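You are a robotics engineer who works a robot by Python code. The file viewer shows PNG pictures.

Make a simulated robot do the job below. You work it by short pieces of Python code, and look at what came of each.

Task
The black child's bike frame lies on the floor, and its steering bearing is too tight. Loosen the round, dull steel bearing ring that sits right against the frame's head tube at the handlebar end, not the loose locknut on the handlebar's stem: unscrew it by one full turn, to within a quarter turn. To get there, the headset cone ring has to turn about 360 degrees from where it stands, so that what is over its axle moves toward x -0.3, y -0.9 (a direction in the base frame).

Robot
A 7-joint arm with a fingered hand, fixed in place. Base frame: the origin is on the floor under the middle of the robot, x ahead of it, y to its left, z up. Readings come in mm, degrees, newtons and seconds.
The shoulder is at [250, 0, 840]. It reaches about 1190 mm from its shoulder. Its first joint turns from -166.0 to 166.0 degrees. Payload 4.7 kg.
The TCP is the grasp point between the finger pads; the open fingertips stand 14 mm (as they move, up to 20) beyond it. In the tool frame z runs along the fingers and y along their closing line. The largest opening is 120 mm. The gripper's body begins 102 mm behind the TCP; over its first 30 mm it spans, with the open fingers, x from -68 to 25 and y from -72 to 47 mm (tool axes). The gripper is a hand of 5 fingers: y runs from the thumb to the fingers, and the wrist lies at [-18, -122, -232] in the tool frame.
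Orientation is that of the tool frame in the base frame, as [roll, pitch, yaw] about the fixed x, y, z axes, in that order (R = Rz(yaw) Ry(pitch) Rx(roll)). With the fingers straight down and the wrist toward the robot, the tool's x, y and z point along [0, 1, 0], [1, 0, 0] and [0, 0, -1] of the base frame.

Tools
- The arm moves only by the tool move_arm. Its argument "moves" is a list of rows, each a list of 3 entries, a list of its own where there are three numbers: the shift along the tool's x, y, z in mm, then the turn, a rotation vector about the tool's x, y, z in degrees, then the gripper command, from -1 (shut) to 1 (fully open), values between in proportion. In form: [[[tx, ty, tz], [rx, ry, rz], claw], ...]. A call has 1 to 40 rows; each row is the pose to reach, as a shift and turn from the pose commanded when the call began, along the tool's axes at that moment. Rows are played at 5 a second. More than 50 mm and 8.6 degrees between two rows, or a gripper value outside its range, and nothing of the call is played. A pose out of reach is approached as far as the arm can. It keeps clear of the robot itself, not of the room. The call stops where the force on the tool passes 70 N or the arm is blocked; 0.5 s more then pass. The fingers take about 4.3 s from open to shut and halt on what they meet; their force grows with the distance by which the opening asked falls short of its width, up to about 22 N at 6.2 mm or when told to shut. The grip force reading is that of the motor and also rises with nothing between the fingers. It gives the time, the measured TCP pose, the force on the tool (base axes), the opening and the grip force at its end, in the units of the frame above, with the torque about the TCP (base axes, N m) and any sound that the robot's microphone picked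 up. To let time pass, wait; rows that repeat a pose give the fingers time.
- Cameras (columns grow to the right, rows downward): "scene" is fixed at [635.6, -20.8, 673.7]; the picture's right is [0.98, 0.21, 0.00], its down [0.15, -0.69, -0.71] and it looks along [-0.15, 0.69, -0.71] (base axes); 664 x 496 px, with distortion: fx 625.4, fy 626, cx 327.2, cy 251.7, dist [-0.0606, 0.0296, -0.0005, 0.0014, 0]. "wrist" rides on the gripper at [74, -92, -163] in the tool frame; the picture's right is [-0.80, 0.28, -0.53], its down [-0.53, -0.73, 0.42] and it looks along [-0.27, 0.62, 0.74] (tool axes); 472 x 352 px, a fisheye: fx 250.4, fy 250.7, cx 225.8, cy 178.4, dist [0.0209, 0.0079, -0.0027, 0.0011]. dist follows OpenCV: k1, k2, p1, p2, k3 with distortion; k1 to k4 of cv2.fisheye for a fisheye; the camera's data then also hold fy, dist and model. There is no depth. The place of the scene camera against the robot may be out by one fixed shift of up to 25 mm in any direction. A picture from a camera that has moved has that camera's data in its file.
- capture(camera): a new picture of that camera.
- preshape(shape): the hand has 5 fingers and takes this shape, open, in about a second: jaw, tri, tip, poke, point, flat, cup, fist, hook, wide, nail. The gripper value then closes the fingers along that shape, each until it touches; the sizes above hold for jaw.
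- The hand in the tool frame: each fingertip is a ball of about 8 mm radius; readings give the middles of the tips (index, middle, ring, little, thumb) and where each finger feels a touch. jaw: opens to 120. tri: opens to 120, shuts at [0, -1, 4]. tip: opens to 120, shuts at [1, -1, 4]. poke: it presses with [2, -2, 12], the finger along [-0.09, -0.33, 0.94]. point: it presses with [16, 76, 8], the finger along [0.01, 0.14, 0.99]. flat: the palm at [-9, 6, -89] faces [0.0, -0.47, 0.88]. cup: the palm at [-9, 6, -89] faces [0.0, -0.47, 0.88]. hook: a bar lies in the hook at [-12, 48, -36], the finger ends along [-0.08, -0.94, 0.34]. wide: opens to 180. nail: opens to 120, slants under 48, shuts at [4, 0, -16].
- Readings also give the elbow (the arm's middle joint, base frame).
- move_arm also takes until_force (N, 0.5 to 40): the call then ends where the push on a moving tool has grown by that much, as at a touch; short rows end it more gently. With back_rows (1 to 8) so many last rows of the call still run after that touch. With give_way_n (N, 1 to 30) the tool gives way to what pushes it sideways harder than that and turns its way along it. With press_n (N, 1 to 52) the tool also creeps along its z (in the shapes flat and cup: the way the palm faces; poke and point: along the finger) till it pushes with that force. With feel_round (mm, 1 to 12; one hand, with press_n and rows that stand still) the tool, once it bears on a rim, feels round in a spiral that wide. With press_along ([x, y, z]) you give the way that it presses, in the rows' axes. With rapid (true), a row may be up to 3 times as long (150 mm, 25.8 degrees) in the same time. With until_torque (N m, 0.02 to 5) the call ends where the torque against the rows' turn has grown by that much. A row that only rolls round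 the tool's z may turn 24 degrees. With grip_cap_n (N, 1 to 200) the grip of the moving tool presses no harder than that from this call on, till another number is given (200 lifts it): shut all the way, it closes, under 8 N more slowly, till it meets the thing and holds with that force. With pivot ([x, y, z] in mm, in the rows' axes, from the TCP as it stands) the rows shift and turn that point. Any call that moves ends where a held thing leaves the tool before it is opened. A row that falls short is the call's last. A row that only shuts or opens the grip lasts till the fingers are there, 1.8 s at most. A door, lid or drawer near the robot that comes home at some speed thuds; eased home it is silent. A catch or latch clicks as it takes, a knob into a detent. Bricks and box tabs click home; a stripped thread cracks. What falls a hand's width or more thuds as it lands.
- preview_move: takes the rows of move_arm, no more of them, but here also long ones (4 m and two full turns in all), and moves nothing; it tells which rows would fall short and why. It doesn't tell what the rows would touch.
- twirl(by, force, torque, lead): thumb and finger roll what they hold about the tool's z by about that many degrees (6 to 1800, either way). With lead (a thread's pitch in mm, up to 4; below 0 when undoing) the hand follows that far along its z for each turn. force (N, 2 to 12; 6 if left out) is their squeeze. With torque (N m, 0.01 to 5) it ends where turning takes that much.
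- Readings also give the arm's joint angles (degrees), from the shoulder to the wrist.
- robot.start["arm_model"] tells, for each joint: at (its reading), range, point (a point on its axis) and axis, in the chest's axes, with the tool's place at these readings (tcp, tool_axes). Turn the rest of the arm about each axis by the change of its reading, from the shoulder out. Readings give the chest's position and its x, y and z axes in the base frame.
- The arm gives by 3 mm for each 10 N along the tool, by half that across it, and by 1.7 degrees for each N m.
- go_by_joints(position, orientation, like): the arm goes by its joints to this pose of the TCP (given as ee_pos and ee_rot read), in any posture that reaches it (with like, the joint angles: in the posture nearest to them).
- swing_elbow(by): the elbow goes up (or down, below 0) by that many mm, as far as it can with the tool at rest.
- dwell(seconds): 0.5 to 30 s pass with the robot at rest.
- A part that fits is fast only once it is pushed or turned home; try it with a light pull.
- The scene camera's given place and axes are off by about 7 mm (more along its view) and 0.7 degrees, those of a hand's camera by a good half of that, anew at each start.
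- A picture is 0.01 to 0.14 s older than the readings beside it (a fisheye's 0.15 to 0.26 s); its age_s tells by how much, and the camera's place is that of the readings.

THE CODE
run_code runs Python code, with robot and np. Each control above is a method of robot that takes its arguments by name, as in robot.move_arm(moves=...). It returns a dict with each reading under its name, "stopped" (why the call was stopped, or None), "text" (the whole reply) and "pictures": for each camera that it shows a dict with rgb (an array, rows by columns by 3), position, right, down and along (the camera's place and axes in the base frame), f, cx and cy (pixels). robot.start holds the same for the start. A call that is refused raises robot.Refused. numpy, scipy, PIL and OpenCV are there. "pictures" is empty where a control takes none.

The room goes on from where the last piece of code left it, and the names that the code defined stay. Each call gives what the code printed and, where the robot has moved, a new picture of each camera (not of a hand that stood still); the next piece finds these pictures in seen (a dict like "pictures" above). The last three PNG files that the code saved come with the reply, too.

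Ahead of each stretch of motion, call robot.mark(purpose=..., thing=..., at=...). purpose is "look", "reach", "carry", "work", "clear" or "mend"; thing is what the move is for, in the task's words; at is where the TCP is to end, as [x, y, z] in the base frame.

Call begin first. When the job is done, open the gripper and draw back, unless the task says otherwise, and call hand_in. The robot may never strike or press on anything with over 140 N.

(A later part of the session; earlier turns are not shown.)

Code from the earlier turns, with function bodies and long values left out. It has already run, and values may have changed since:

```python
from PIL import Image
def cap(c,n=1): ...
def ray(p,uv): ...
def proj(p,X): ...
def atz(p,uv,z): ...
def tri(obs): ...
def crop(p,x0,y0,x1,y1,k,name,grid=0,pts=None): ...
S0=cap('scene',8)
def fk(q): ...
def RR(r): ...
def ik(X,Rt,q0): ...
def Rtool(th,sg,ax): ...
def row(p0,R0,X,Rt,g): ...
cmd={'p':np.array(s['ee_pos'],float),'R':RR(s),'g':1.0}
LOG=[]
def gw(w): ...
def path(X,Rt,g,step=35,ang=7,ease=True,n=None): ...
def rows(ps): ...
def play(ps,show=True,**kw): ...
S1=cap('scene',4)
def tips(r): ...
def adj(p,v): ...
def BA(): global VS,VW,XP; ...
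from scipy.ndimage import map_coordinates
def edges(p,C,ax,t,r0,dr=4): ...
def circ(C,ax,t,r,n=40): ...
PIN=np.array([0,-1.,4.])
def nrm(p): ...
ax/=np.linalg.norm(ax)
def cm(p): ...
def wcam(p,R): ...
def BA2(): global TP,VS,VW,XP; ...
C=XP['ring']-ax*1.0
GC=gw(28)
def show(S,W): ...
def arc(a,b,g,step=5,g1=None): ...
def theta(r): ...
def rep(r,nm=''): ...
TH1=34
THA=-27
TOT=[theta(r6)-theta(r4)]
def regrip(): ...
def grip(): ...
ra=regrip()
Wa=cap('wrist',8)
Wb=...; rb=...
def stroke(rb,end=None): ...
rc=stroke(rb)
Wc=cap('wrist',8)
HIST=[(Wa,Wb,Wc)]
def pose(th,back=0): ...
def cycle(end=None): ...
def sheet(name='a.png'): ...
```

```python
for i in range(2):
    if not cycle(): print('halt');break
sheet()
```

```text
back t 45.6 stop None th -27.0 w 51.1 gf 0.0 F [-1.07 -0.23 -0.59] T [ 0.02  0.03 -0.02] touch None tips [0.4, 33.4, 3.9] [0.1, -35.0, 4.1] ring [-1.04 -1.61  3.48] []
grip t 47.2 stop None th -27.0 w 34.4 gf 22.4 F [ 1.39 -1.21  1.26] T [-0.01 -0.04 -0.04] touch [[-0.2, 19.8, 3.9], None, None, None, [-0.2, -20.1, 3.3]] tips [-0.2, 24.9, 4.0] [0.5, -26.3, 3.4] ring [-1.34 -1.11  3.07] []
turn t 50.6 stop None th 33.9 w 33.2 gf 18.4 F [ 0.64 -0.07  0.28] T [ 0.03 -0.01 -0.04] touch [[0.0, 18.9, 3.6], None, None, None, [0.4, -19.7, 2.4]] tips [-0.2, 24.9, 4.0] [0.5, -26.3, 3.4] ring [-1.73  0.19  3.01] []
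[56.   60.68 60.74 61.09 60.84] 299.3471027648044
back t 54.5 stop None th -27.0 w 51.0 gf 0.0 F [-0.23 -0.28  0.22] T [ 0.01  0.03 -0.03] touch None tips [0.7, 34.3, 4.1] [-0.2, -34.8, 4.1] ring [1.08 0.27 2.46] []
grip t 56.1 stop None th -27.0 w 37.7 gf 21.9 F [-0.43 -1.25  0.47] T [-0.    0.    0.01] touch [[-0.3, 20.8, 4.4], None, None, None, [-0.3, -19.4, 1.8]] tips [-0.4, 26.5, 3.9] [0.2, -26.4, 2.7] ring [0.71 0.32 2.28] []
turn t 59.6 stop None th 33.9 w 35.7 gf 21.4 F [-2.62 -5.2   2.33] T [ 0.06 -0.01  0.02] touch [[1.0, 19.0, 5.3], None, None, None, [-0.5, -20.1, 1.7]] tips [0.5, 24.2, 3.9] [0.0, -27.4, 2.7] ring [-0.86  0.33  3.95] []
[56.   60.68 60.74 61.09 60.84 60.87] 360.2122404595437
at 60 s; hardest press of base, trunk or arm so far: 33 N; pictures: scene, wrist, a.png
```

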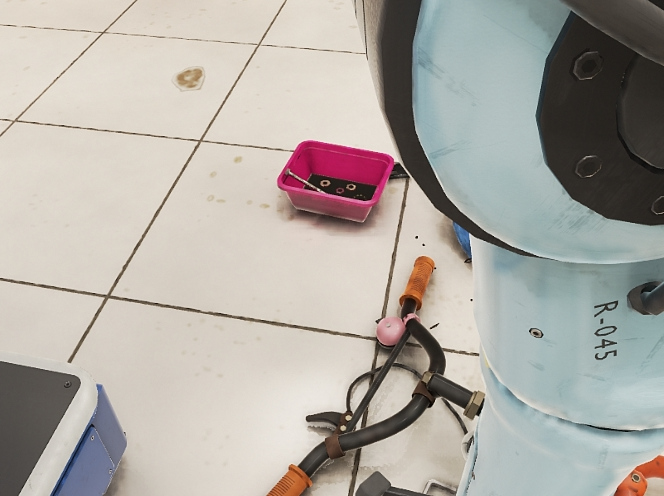

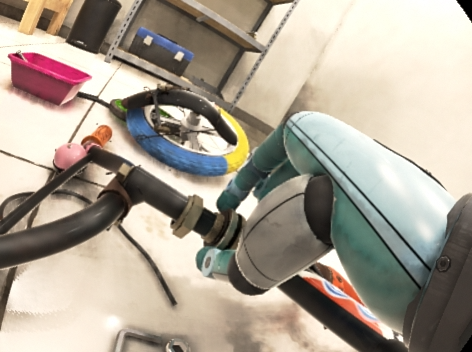

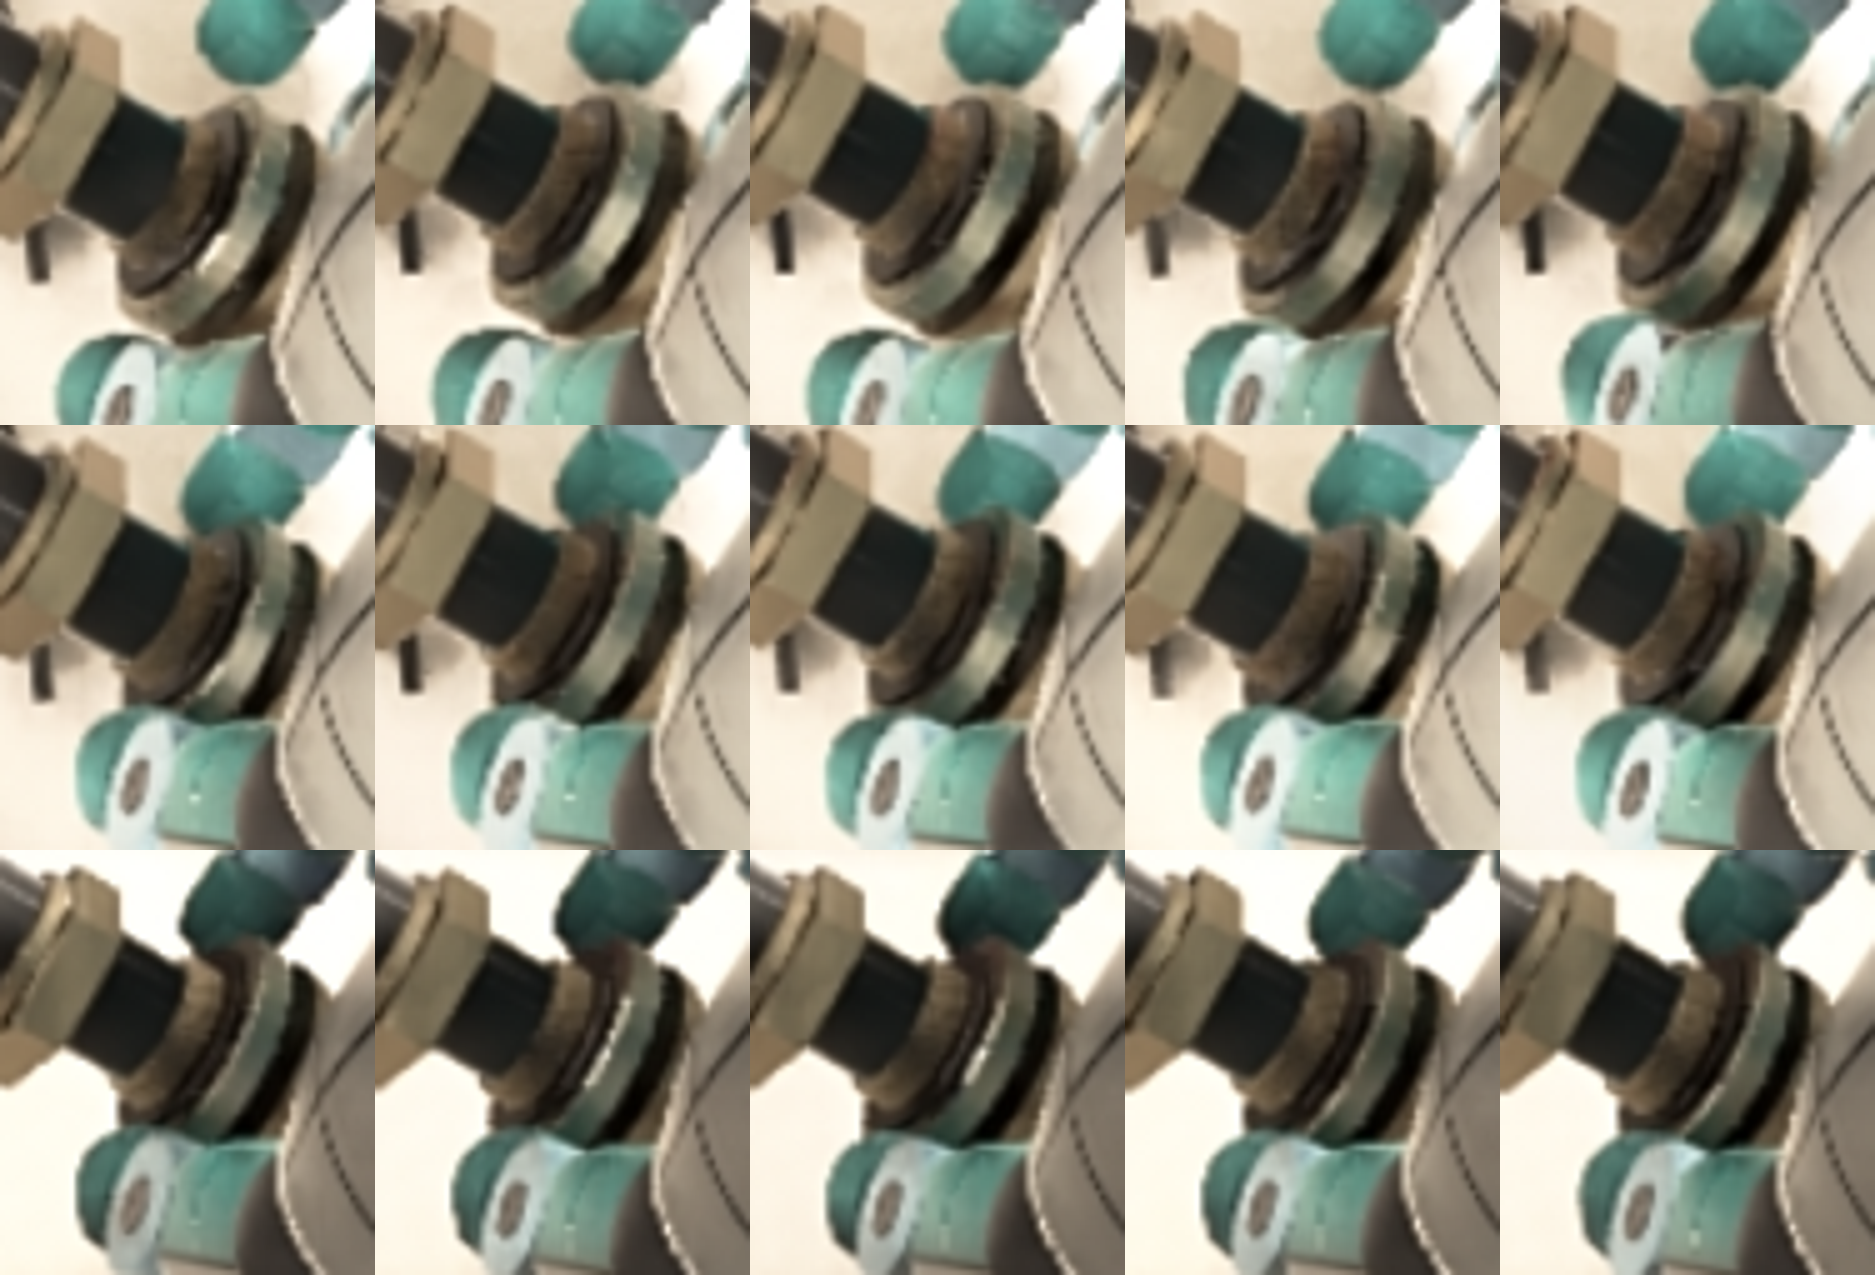

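```python
for r in LOG[-6:]: print(r['text'],'\n')
for r in LOG: print(r['clock'],r['joint angles'],r['elbow'],r['chest position'])
```

```text
clock: 45.6
ee_pos: [749.7, 368.0, 76.1]
ee_rot: [-153.0, -6.8, 161.3]
ft_force: [1.1, -0.3, 0.5]
wrist_torque: [-0.01, 0.04, 0.01]
width: 51.1
gripper_force: 0.0
shape: tip
fingertips: [[0.4, 33.4, 3.9], [-9.9, -4.5, -55.6], [-29.6, -7.2, -65.5], [-42.7, -10.2, -72.7], [0.1, -35.0, 4.1]]
joint angles: [-32.0, 101.5, -9.5, 71.7, -133.4, -17.4, 96.5]
elbow: [659.1, 256.3, 739.9]
joints allow a turn about the tool's z of: [10.0, -50.0]
the wrist leant on something, up to 34 N
chest position: [250.2, 16.2, 842.5]
chest axes: [[1.0, -0.0001, -0.0001], [0.0001, 0.9998, -0.0195], [0.0001, 0.0195, 0.9998]]
hardest press of base, trunk or arm so far: 33 N 

clock: 47.2
ee_pos: [749.2, 367.5, 76.0]
ee_rot: [-153.0, -6.8, 161.3]
ft_force: [-1.9, -1.1, -0.4]
mean force: [-0.38, -0.76, 0.09]
wrist_torque: [0.01, -0.02, 0.05]
width: 34.4
gripper_force: 22.4
shape: tip
fingertips: [[-0.2, 24.9, 4.0], [-9.9, -3.5, -66.9], [-28.9, -7.2, -73.6], [-43.1, -8.1, -81.0], [0.5, -26.3, 3.4]]
touch: [[-0.2, 19.8, 3.9], -, -, -, [-0.2, -20.1, 3.3]]
joint angles: [-32.0, 101.4, -9.5, 71.8, -133.3, -17.4, 96.4]
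elbow: [659.1, 256.3, 739.9]
joints allow a turn about the tool's z of: [10.0, -50.0]
chest position: [250.2, 16.2, 842.5]
chest axes: [[1.0, 0.0, -0.0001], [0.0, 0.9998, -0.0195], [0.0001, 0.0195, 0.9998]]
hardest press of base, trunk or arm so far: 33 N 

clock: 50.6
ee_pos: [747.5, 363.6, 76.2]
ee_rot: [146.1, -6.6, 161.8]
ft_force: [-0.6, 0.3, -0.2]
wrist_torque: [-0.04, -0.02, 0.03]
width: 33.2
gripper_force: 18.4
shape: tip
fingertips: [[-0.2, 24.9, 4.0], [-9.7, -2.1, -69.2], [-30.0, -4.8, -78.0], [-43.3, -6.7, -84.2], [0.5, -26.3, 3.4]]
touch: [[0.0, 18.9, 3.6], -, -, -, [0.4, -19.7, 2.4]]
joint angles: [-15.9, 108.1, 4.8, 68.2, -57.9, -72.6, 6.3]
elbow: [670.7, 120.3, 630.5]
joints allow a turn about the tool's z of: [150.0, -170.0]
the wrist leant on something, up to 20 N
chest position: [249.7, 15.7, 842.5]
chest axes: [[1.0, 0.0002, 0.0004], [-0.0002, 0.9998, -0.0188], [-0.0004, 0.0188, 0.9998]]
hardest press of base, trunk or arm so far: 33 N 

clock: 54.5
ee_pos: [751.0, 365.3, 75.8]
ee_rot: [-153.0, -6.8, 161.5]
ft_force: [0.1, -0.4, -0.1]
wrist_torque: [0.0, 0.04, 0.02]
width: 51.0
gripper_force: 0.0
shape: tip
fingertips: [[0.7, 34.3, 4.1], [-10.4, -4.4, -56.3], [-29.1, -7.6, -66.0], [-42.6, -10.2, -72.5], [-0.2, -34.8, 4.1]]
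joint angles: [-31.9, 101.3, -9.1, 71.5, -133.6, -17.5, 96.4]
elbow: [658.4, 254.7, 742.8]
joints allow a turn about the tool's z of: [10.0, -50.0]
the wrist leant on something, up to 24 N
chest position: [250.2, 16.2, 842.5]
chest axes: [[1.0, 0.0, -0.0001], [0.0, 0.9998, -0.0195], [0.0001, 0.0195, 0.9998]]
hardest press of base, trunk or arm so far: 33 N 

clock: 56.1
ee_pos: [750.6, 365.3, 75.7]
ee_rot: [-153.0, -6.8, 161.5]
ft_force: [0.0, -1.4, 0.1]
mean force: [-0.07, -0.36, 0.07]
wrist_torque: [0.0, 0.0, -0.01]
width: 37.7
gripper_force: 21.9
shape: tip
fingertips: [[-0.4, 26.5, 3.9], [-9.7, -4.2, -67.0], [-28.4, -6.9, -75.2], [-42.7, -8.7, -81.7], [0.2, -26.4, 2.7]]
touch: [[-0.3, 20.8, 4.4], -, -, -, [-0.3, -19.4, 1.8]]
joint angles: [-32.0, 101.2, -9.1, 71.6, -133.5, -17.5, 96.3]
elbow: [658.4, 254.7, 742.8]
joints allow a turn about the tool's z of: [10.0, -50.0]
chest position: [250.2, 16.2, 842.5]
chest axes: [[1.0, 0.0, -0.0001], [0.0, 0.9998, -0.0195], [0.0001, 0.0195, 0.9998]]
hardest press of base, trunk or arm so far: 33 N 

clock: 59.6
ee_pos: [748.2, 362.7, 76.8]
ee_rot: [146.1, -6.6, 161.8]
ft_force: [1.0, -3.5, -5.1]
wrist_torque: [-0.06, 0.02, -0.02]
width: 35.7
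gripper_force: 21.4
shape: tip
fingertips: [[0.5, 24.2, 3.9], [-10.2, -2.9, -69.1], [-30.5, -4.8, -78.6], [-42.6, -5.9, -83.8], [0.0, -27.4, 2.7]]
touch: [[1.0, 19.0, 5.3], -, -, -, [-0.5, -20.1, 1.7]]
joint angles: [-15.8, 107.2, 6.5, 67.3, -58.1, -72.7, 6.4]
elbow: [674.9, 120.8, 630.5]
joints allow a turn about the tool's z of: [150.0, -170.0]
the wrist leant on something, up to 17 N
chest position: [249.8, 15.7, 842.5]
chest axes: [[1.0, 0.0001, 0.0003], [-0.0001, 0.9998, -0.0188], [-0.0003, 0.0188, 0.9998]]
hardest press of base, trunk or arm so far: 33 N 

4.2 [-32.7, 76.1, 5.1, 88.6, -65.7, -13.6, 28.8] [656.7, 259.0, 895.6] [249.7, 16.1, 842.1]
6.3 [-31.1, 96.7, -7.1, 75.6, -113.7, -17.0, 76.1] [664.1, 252.9, 771.6] [249.8, 16.1, 842.1]
8.3 [-30.8, 98.8, -6.1, 73.6, -110.3, -16.7, 72.2] [664.5, 247.2, 746.5] [249.8, 16.0, 842.1]
9.9 [-30.9, 99.0, -6.1, 73.4, -110.4, -16.6, 72.5] [661.4, 246.3, 749.4] [249.8, 16.0, 842.1]
11.9 [-24.5, 94.6, 5.9, 74.9, -61.1, -36.2, 17.7] [682.4, 198.2, 737.3] [249.8, 15.7, 842.0]
14.3 [-16.0, 108.3, 3.9, 69.2, -57.5, -72.7, 5.9] [674.9, 123.5, 632.2] [250.2, 16.3, 843.6]
18.1 [-32.2, 101.3, -9.3, 71.6, -133.9, -17.5, 97.3] [657.0, 258.3, 742.8] [249.1, 16.1, 842.9]
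19.8 [-32.1, 101.3, -9.2, 71.6, -133.8, -17.5, 97.1] [657.0, 258.3, 742.8] [249.1, 16.1, 842.9]
23.1 [-16.0, 107.3, 6.1, 67.8, -57.4, -72.5, 6.1] [674.2, 120.2, 631.9] [250.5, 15.1, 842.4]
27.6 [-32.0, 101.0, -8.8, 71.7, -133.4, -17.1, 96.5] [655.8, 254.0, 741.6] [249.7, 16.5, 843.6]
29.2 [-32.0, 101.0, -8.8, 71.7, -133.3, -17.1, 96.4] [655.8, 254.0, 741.6] [249.7, 16.5, 843.6]
32.6 [-15.8, 106.7, 7.5, 66.7, -58.1, -72.4, 6.8] [670.0, 119.4, 629.8] [249.3, 16.1, 841.9]
36.5 [-32.1, 101.0, -8.7, 71.2, -134.5, -17.4, 97.5] [658.9, 253.4, 742.3] [250.3, 16.6, 844.1]
38.2 [-32.1, 101.1, -8.6, 71.2, -134.8, -17.5, 97.6] [658.5, 254.0, 739.7] [250.3, 16.6, 844.1]
41.6 [-15.9, 109.2, 2.2, 69.9, -57.7, -72.7, 5.9] [674.1, 120.4, 630.9] [249.1, 17.2, 843.0]
45.6 [-32.0, 101.5, -9.5, 71.7, -133.4, -17.4, 96.5] [659.1, 256.3, 739.9] [250.2, 16.2, 842.5]
47.2 [-32.0, 101.4, -9.5, 71.8, -133.3, -17.4, 96.4] [659.1, 256.3, 739.9] [250.2, 16.2, 842.5]
50.6 [-15.9, 108.1, 4.8, 68.2, -57.9, -72.6, 6.3] [670.7, 120.3, 630.5] [249.7, 15.7, 842.5]
54.5 [-31.9, 101.3, -9.1, 71.5, -133.6, -17.5, 96.4] [658.4, 254.7, 742.8] [250.2, 16.2, 842.5]
56.1 [-32.0, 101.2, -9.1, 71.6, -133.5, -17.5, 96.3] [658.4, 254.7, 742.8] [250.2, 16.2, 842.5]
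59.6 [-15.8, 107.2, 6.5, 67.3, -58.1, -72.7, 6.4] [674.9, 120.8, 630.5] [249.8, 15.7, 842.5]
at 60 s; hardest press of base, trunk or arm so far: 33 N; pictures: none, as the robot has not moved
```

```python
for r in LOG: print(r['clock'],[l for l in r['text'].split('\n') if 'leant' in l or 'sound' in l])
ps=[pose(t)+(gw(58),) for t in(32.8,31.6,30.5,29.5,28.5)]
n=13
for i in range(1,n+1):
    t=i/n;u=0.4*t+0.6*t*t*(3-2*t)
    ps.append(pose(28.5+(-18-28.5)*u,150*u**1.25)+(gw(58+62*t),))
robot.mark(purpose='clear',thing='headset cone ring',at=[float(v) for v in ps[-1][0]])
r9=play(ps)
S9=cap('scene',8);W9=cap('wrist',8)
crop(S9,455,380,545,455,12,'a.png',10);crop(S1,455,380,545,455,12,'b.png',10)
df=np.abs(S9['rgb'].astype(int)-S0['rgb'].astype(int)).max(2)
Image.fromarray(np.clip(df*3,0,255).astype(np.uint8)).resize((1328,992)).save('c.png')
```

```text
4.2 []
6.3 []
8.3 []
9.9 []
11.9 []
14.3 []
18.1 ['the wrist leant on something, up to 7 N']
19.8 []
23.1 []
27.6 ['the wrist leant on something, up to 27 N']
29.2 []
32.6 []
36.5 ['the wrist leant on something, up to 10 N']
38.2 []
41.6 ['the wrist leant on something, up to 11 N']
45.6 ['the wrist leant on something, up to 34 N']
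47.2 []
50.6 ['the wrist leant on something, up to 20 N']
54.5 ['the wrist leant on something, up to 24 N']
56.1 []
59.6 ['the wrist leant on something, up to 17 N']
clock: 64.6
ee_pos: [779.9, 404.8, 217.8]
ee_rot: [-162.0, -6.6, 161.5]
ft_force: [1.4, 0.1, 0.4]
wrist_torque: [0.02, 0.0, 0.05]
width: 109.8
gripper_force: 0.1
shape: tip
fingertips: [[-0.4, 68.0, 3.1], [-10.9, -4.7, -56.1], [-30.0, -8.3, -65.8], [-44.2, -9.7, -73.9], [-0.1, -68.4, 3.3]]
joint angles: [-31.1, 83.3, -5.5, 85.5, -105.8, -18.8, 69.1]
elbow: [668.4, 253.7, 876.6]
joints allow a turn about the tool's z of: [10.0, -90.0]
the wrist leant on something, up to 20 N
chest position: [250.2, 16.2, 842.5]
chest axes: [[1.0, 0.0, -0.0001], [0.0, 0.9998, -0.0195], [0.0001, 0.0195, 0.9998]]
hardest press of base, trunk or arm so far: 33 N
at 65 s; hardest press of base, trunk or arm so far: 33 N; pictures: scene, wrist, a.png, b.png, c.png
```

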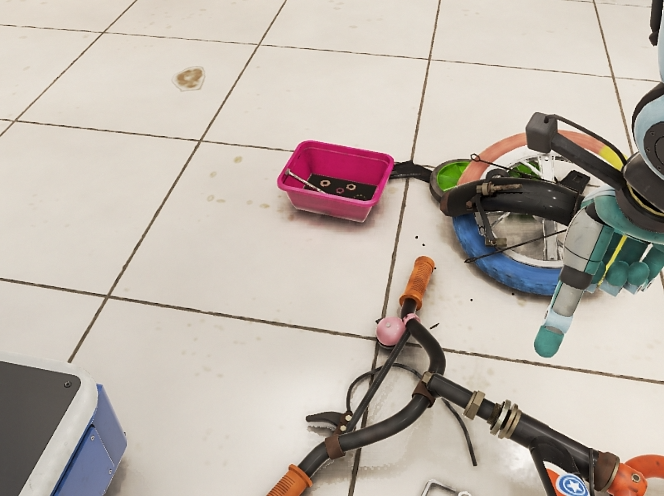

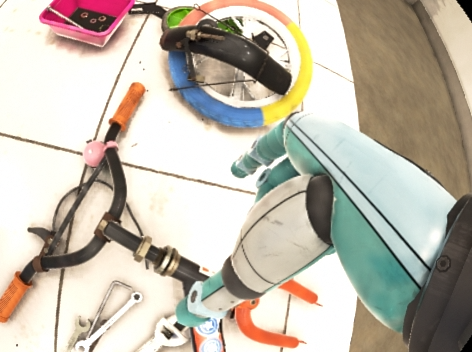

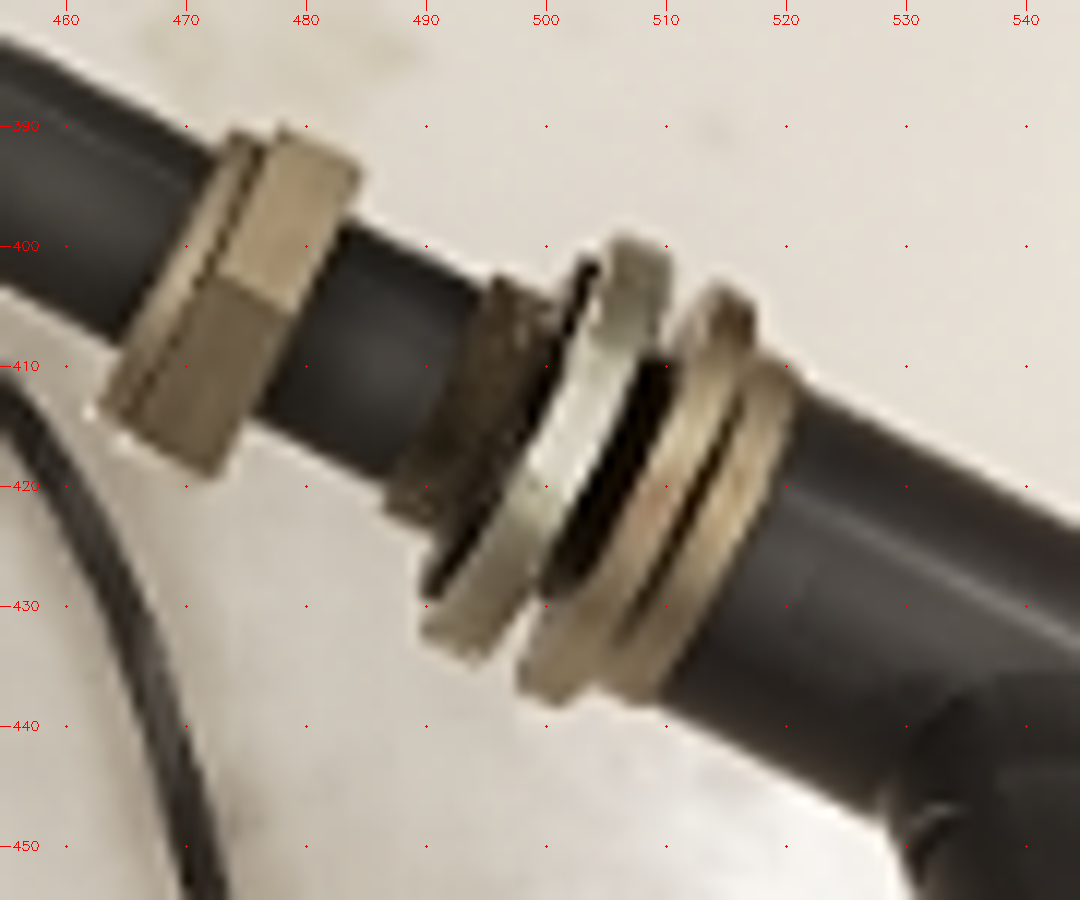

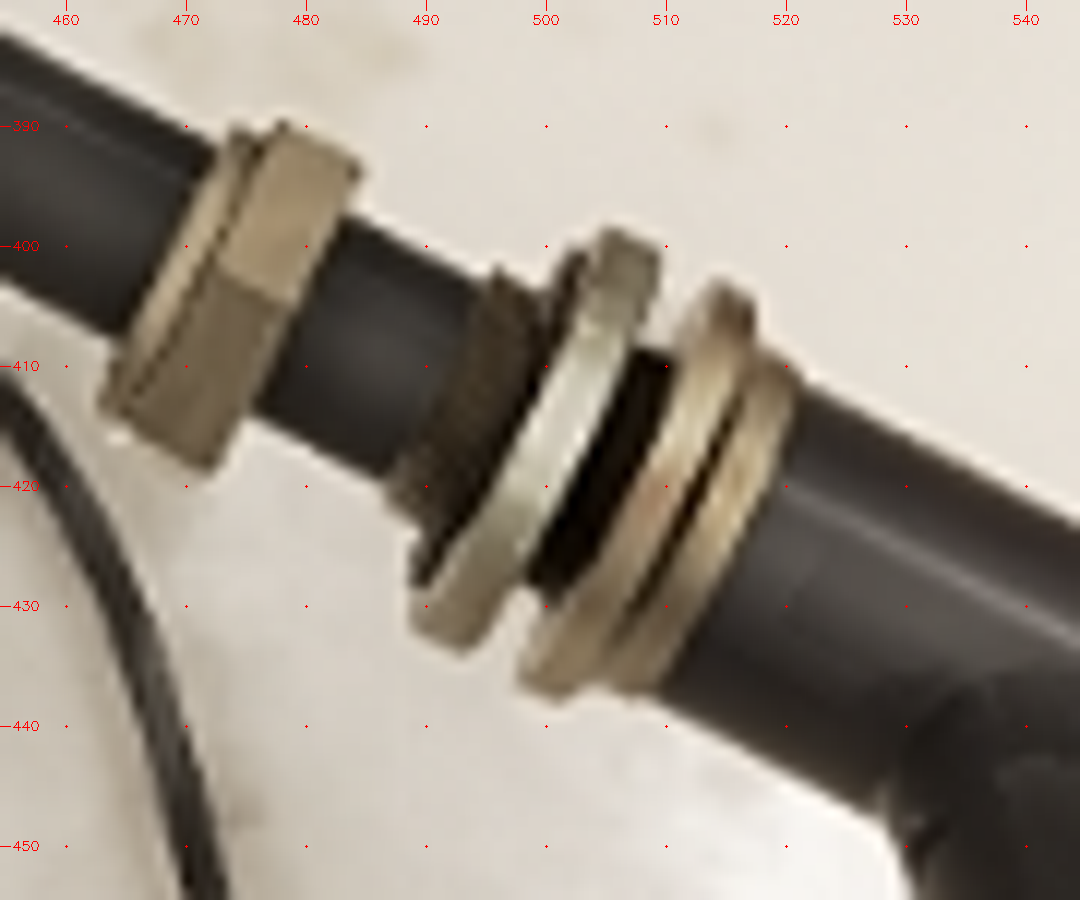

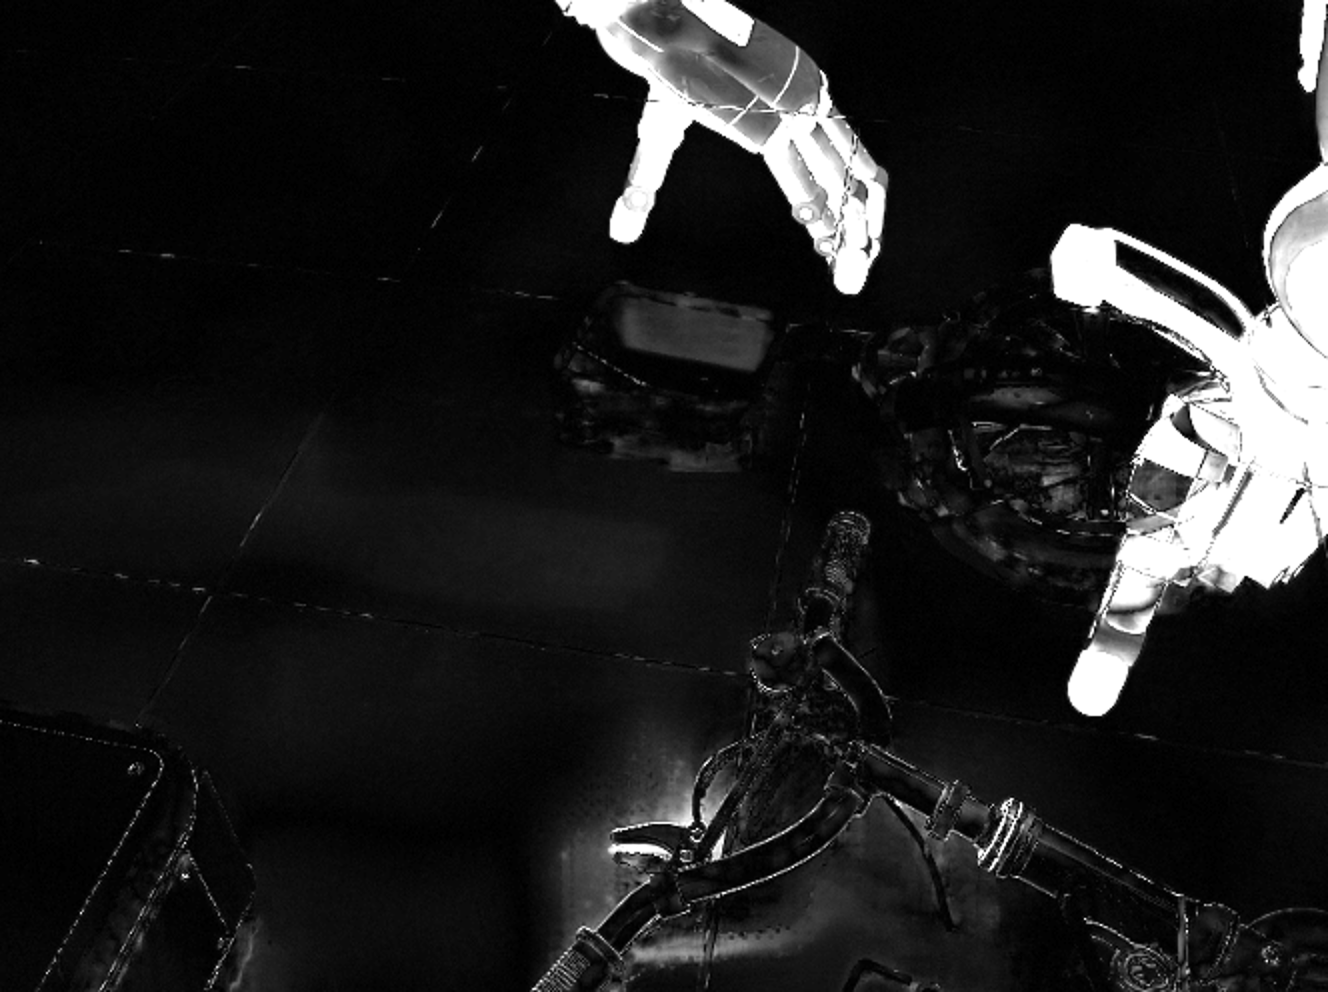

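```python
sc=adj(S0,VS);v=XP['ring']-sc['position'];n=np.cross(ax,v);n/=np.linalg.norm(n);tow=np.cross(ax,n);tow*=-np.sign(tow@v)
def strip(S,t,r):
    a=np.radians(np.arange(-50,51,5));P=XP['ring']+t[:,None,None]*ax+r*(np.cos(a)[:,None]*tow+np.sin(a)[:,None]*n)[None]
    uv=proj(sc,P.reshape(-1,3));return map_coordinates(S['rgb'].astype(float).mean(2),[uv[:,1],uv[:,0]],order=3).reshape(len(t),-1).mean(1)
for nm,t0,t1,r in(('ring',-6,4.5,20),('cup',8,20,19),('locknut',-40,-20,15)):
    t=np.arange(t0,t1,0.1);ds=np.arange(-2,2.01,0.02)
    print(nm,[round(float(ds[np.argmax([np.corrcoef(strip(A,t,r),strip(S9,t+d,r))[0,1] for d in ds])]),2) for A in(S0,S1)],'mm toward the fork')
```

```text
ring [1.08, 1.1] mm toward the fork
cup [0.16, 0.16] mm toward the fork
locknut [0.28, 0.28] mm toward the fork
at 65 s; hardest press of base, trunk or arm so far: 33 N; pictures: none, as the robot has not moved
```

Request:
hand_in()

```text
Handed in.
```

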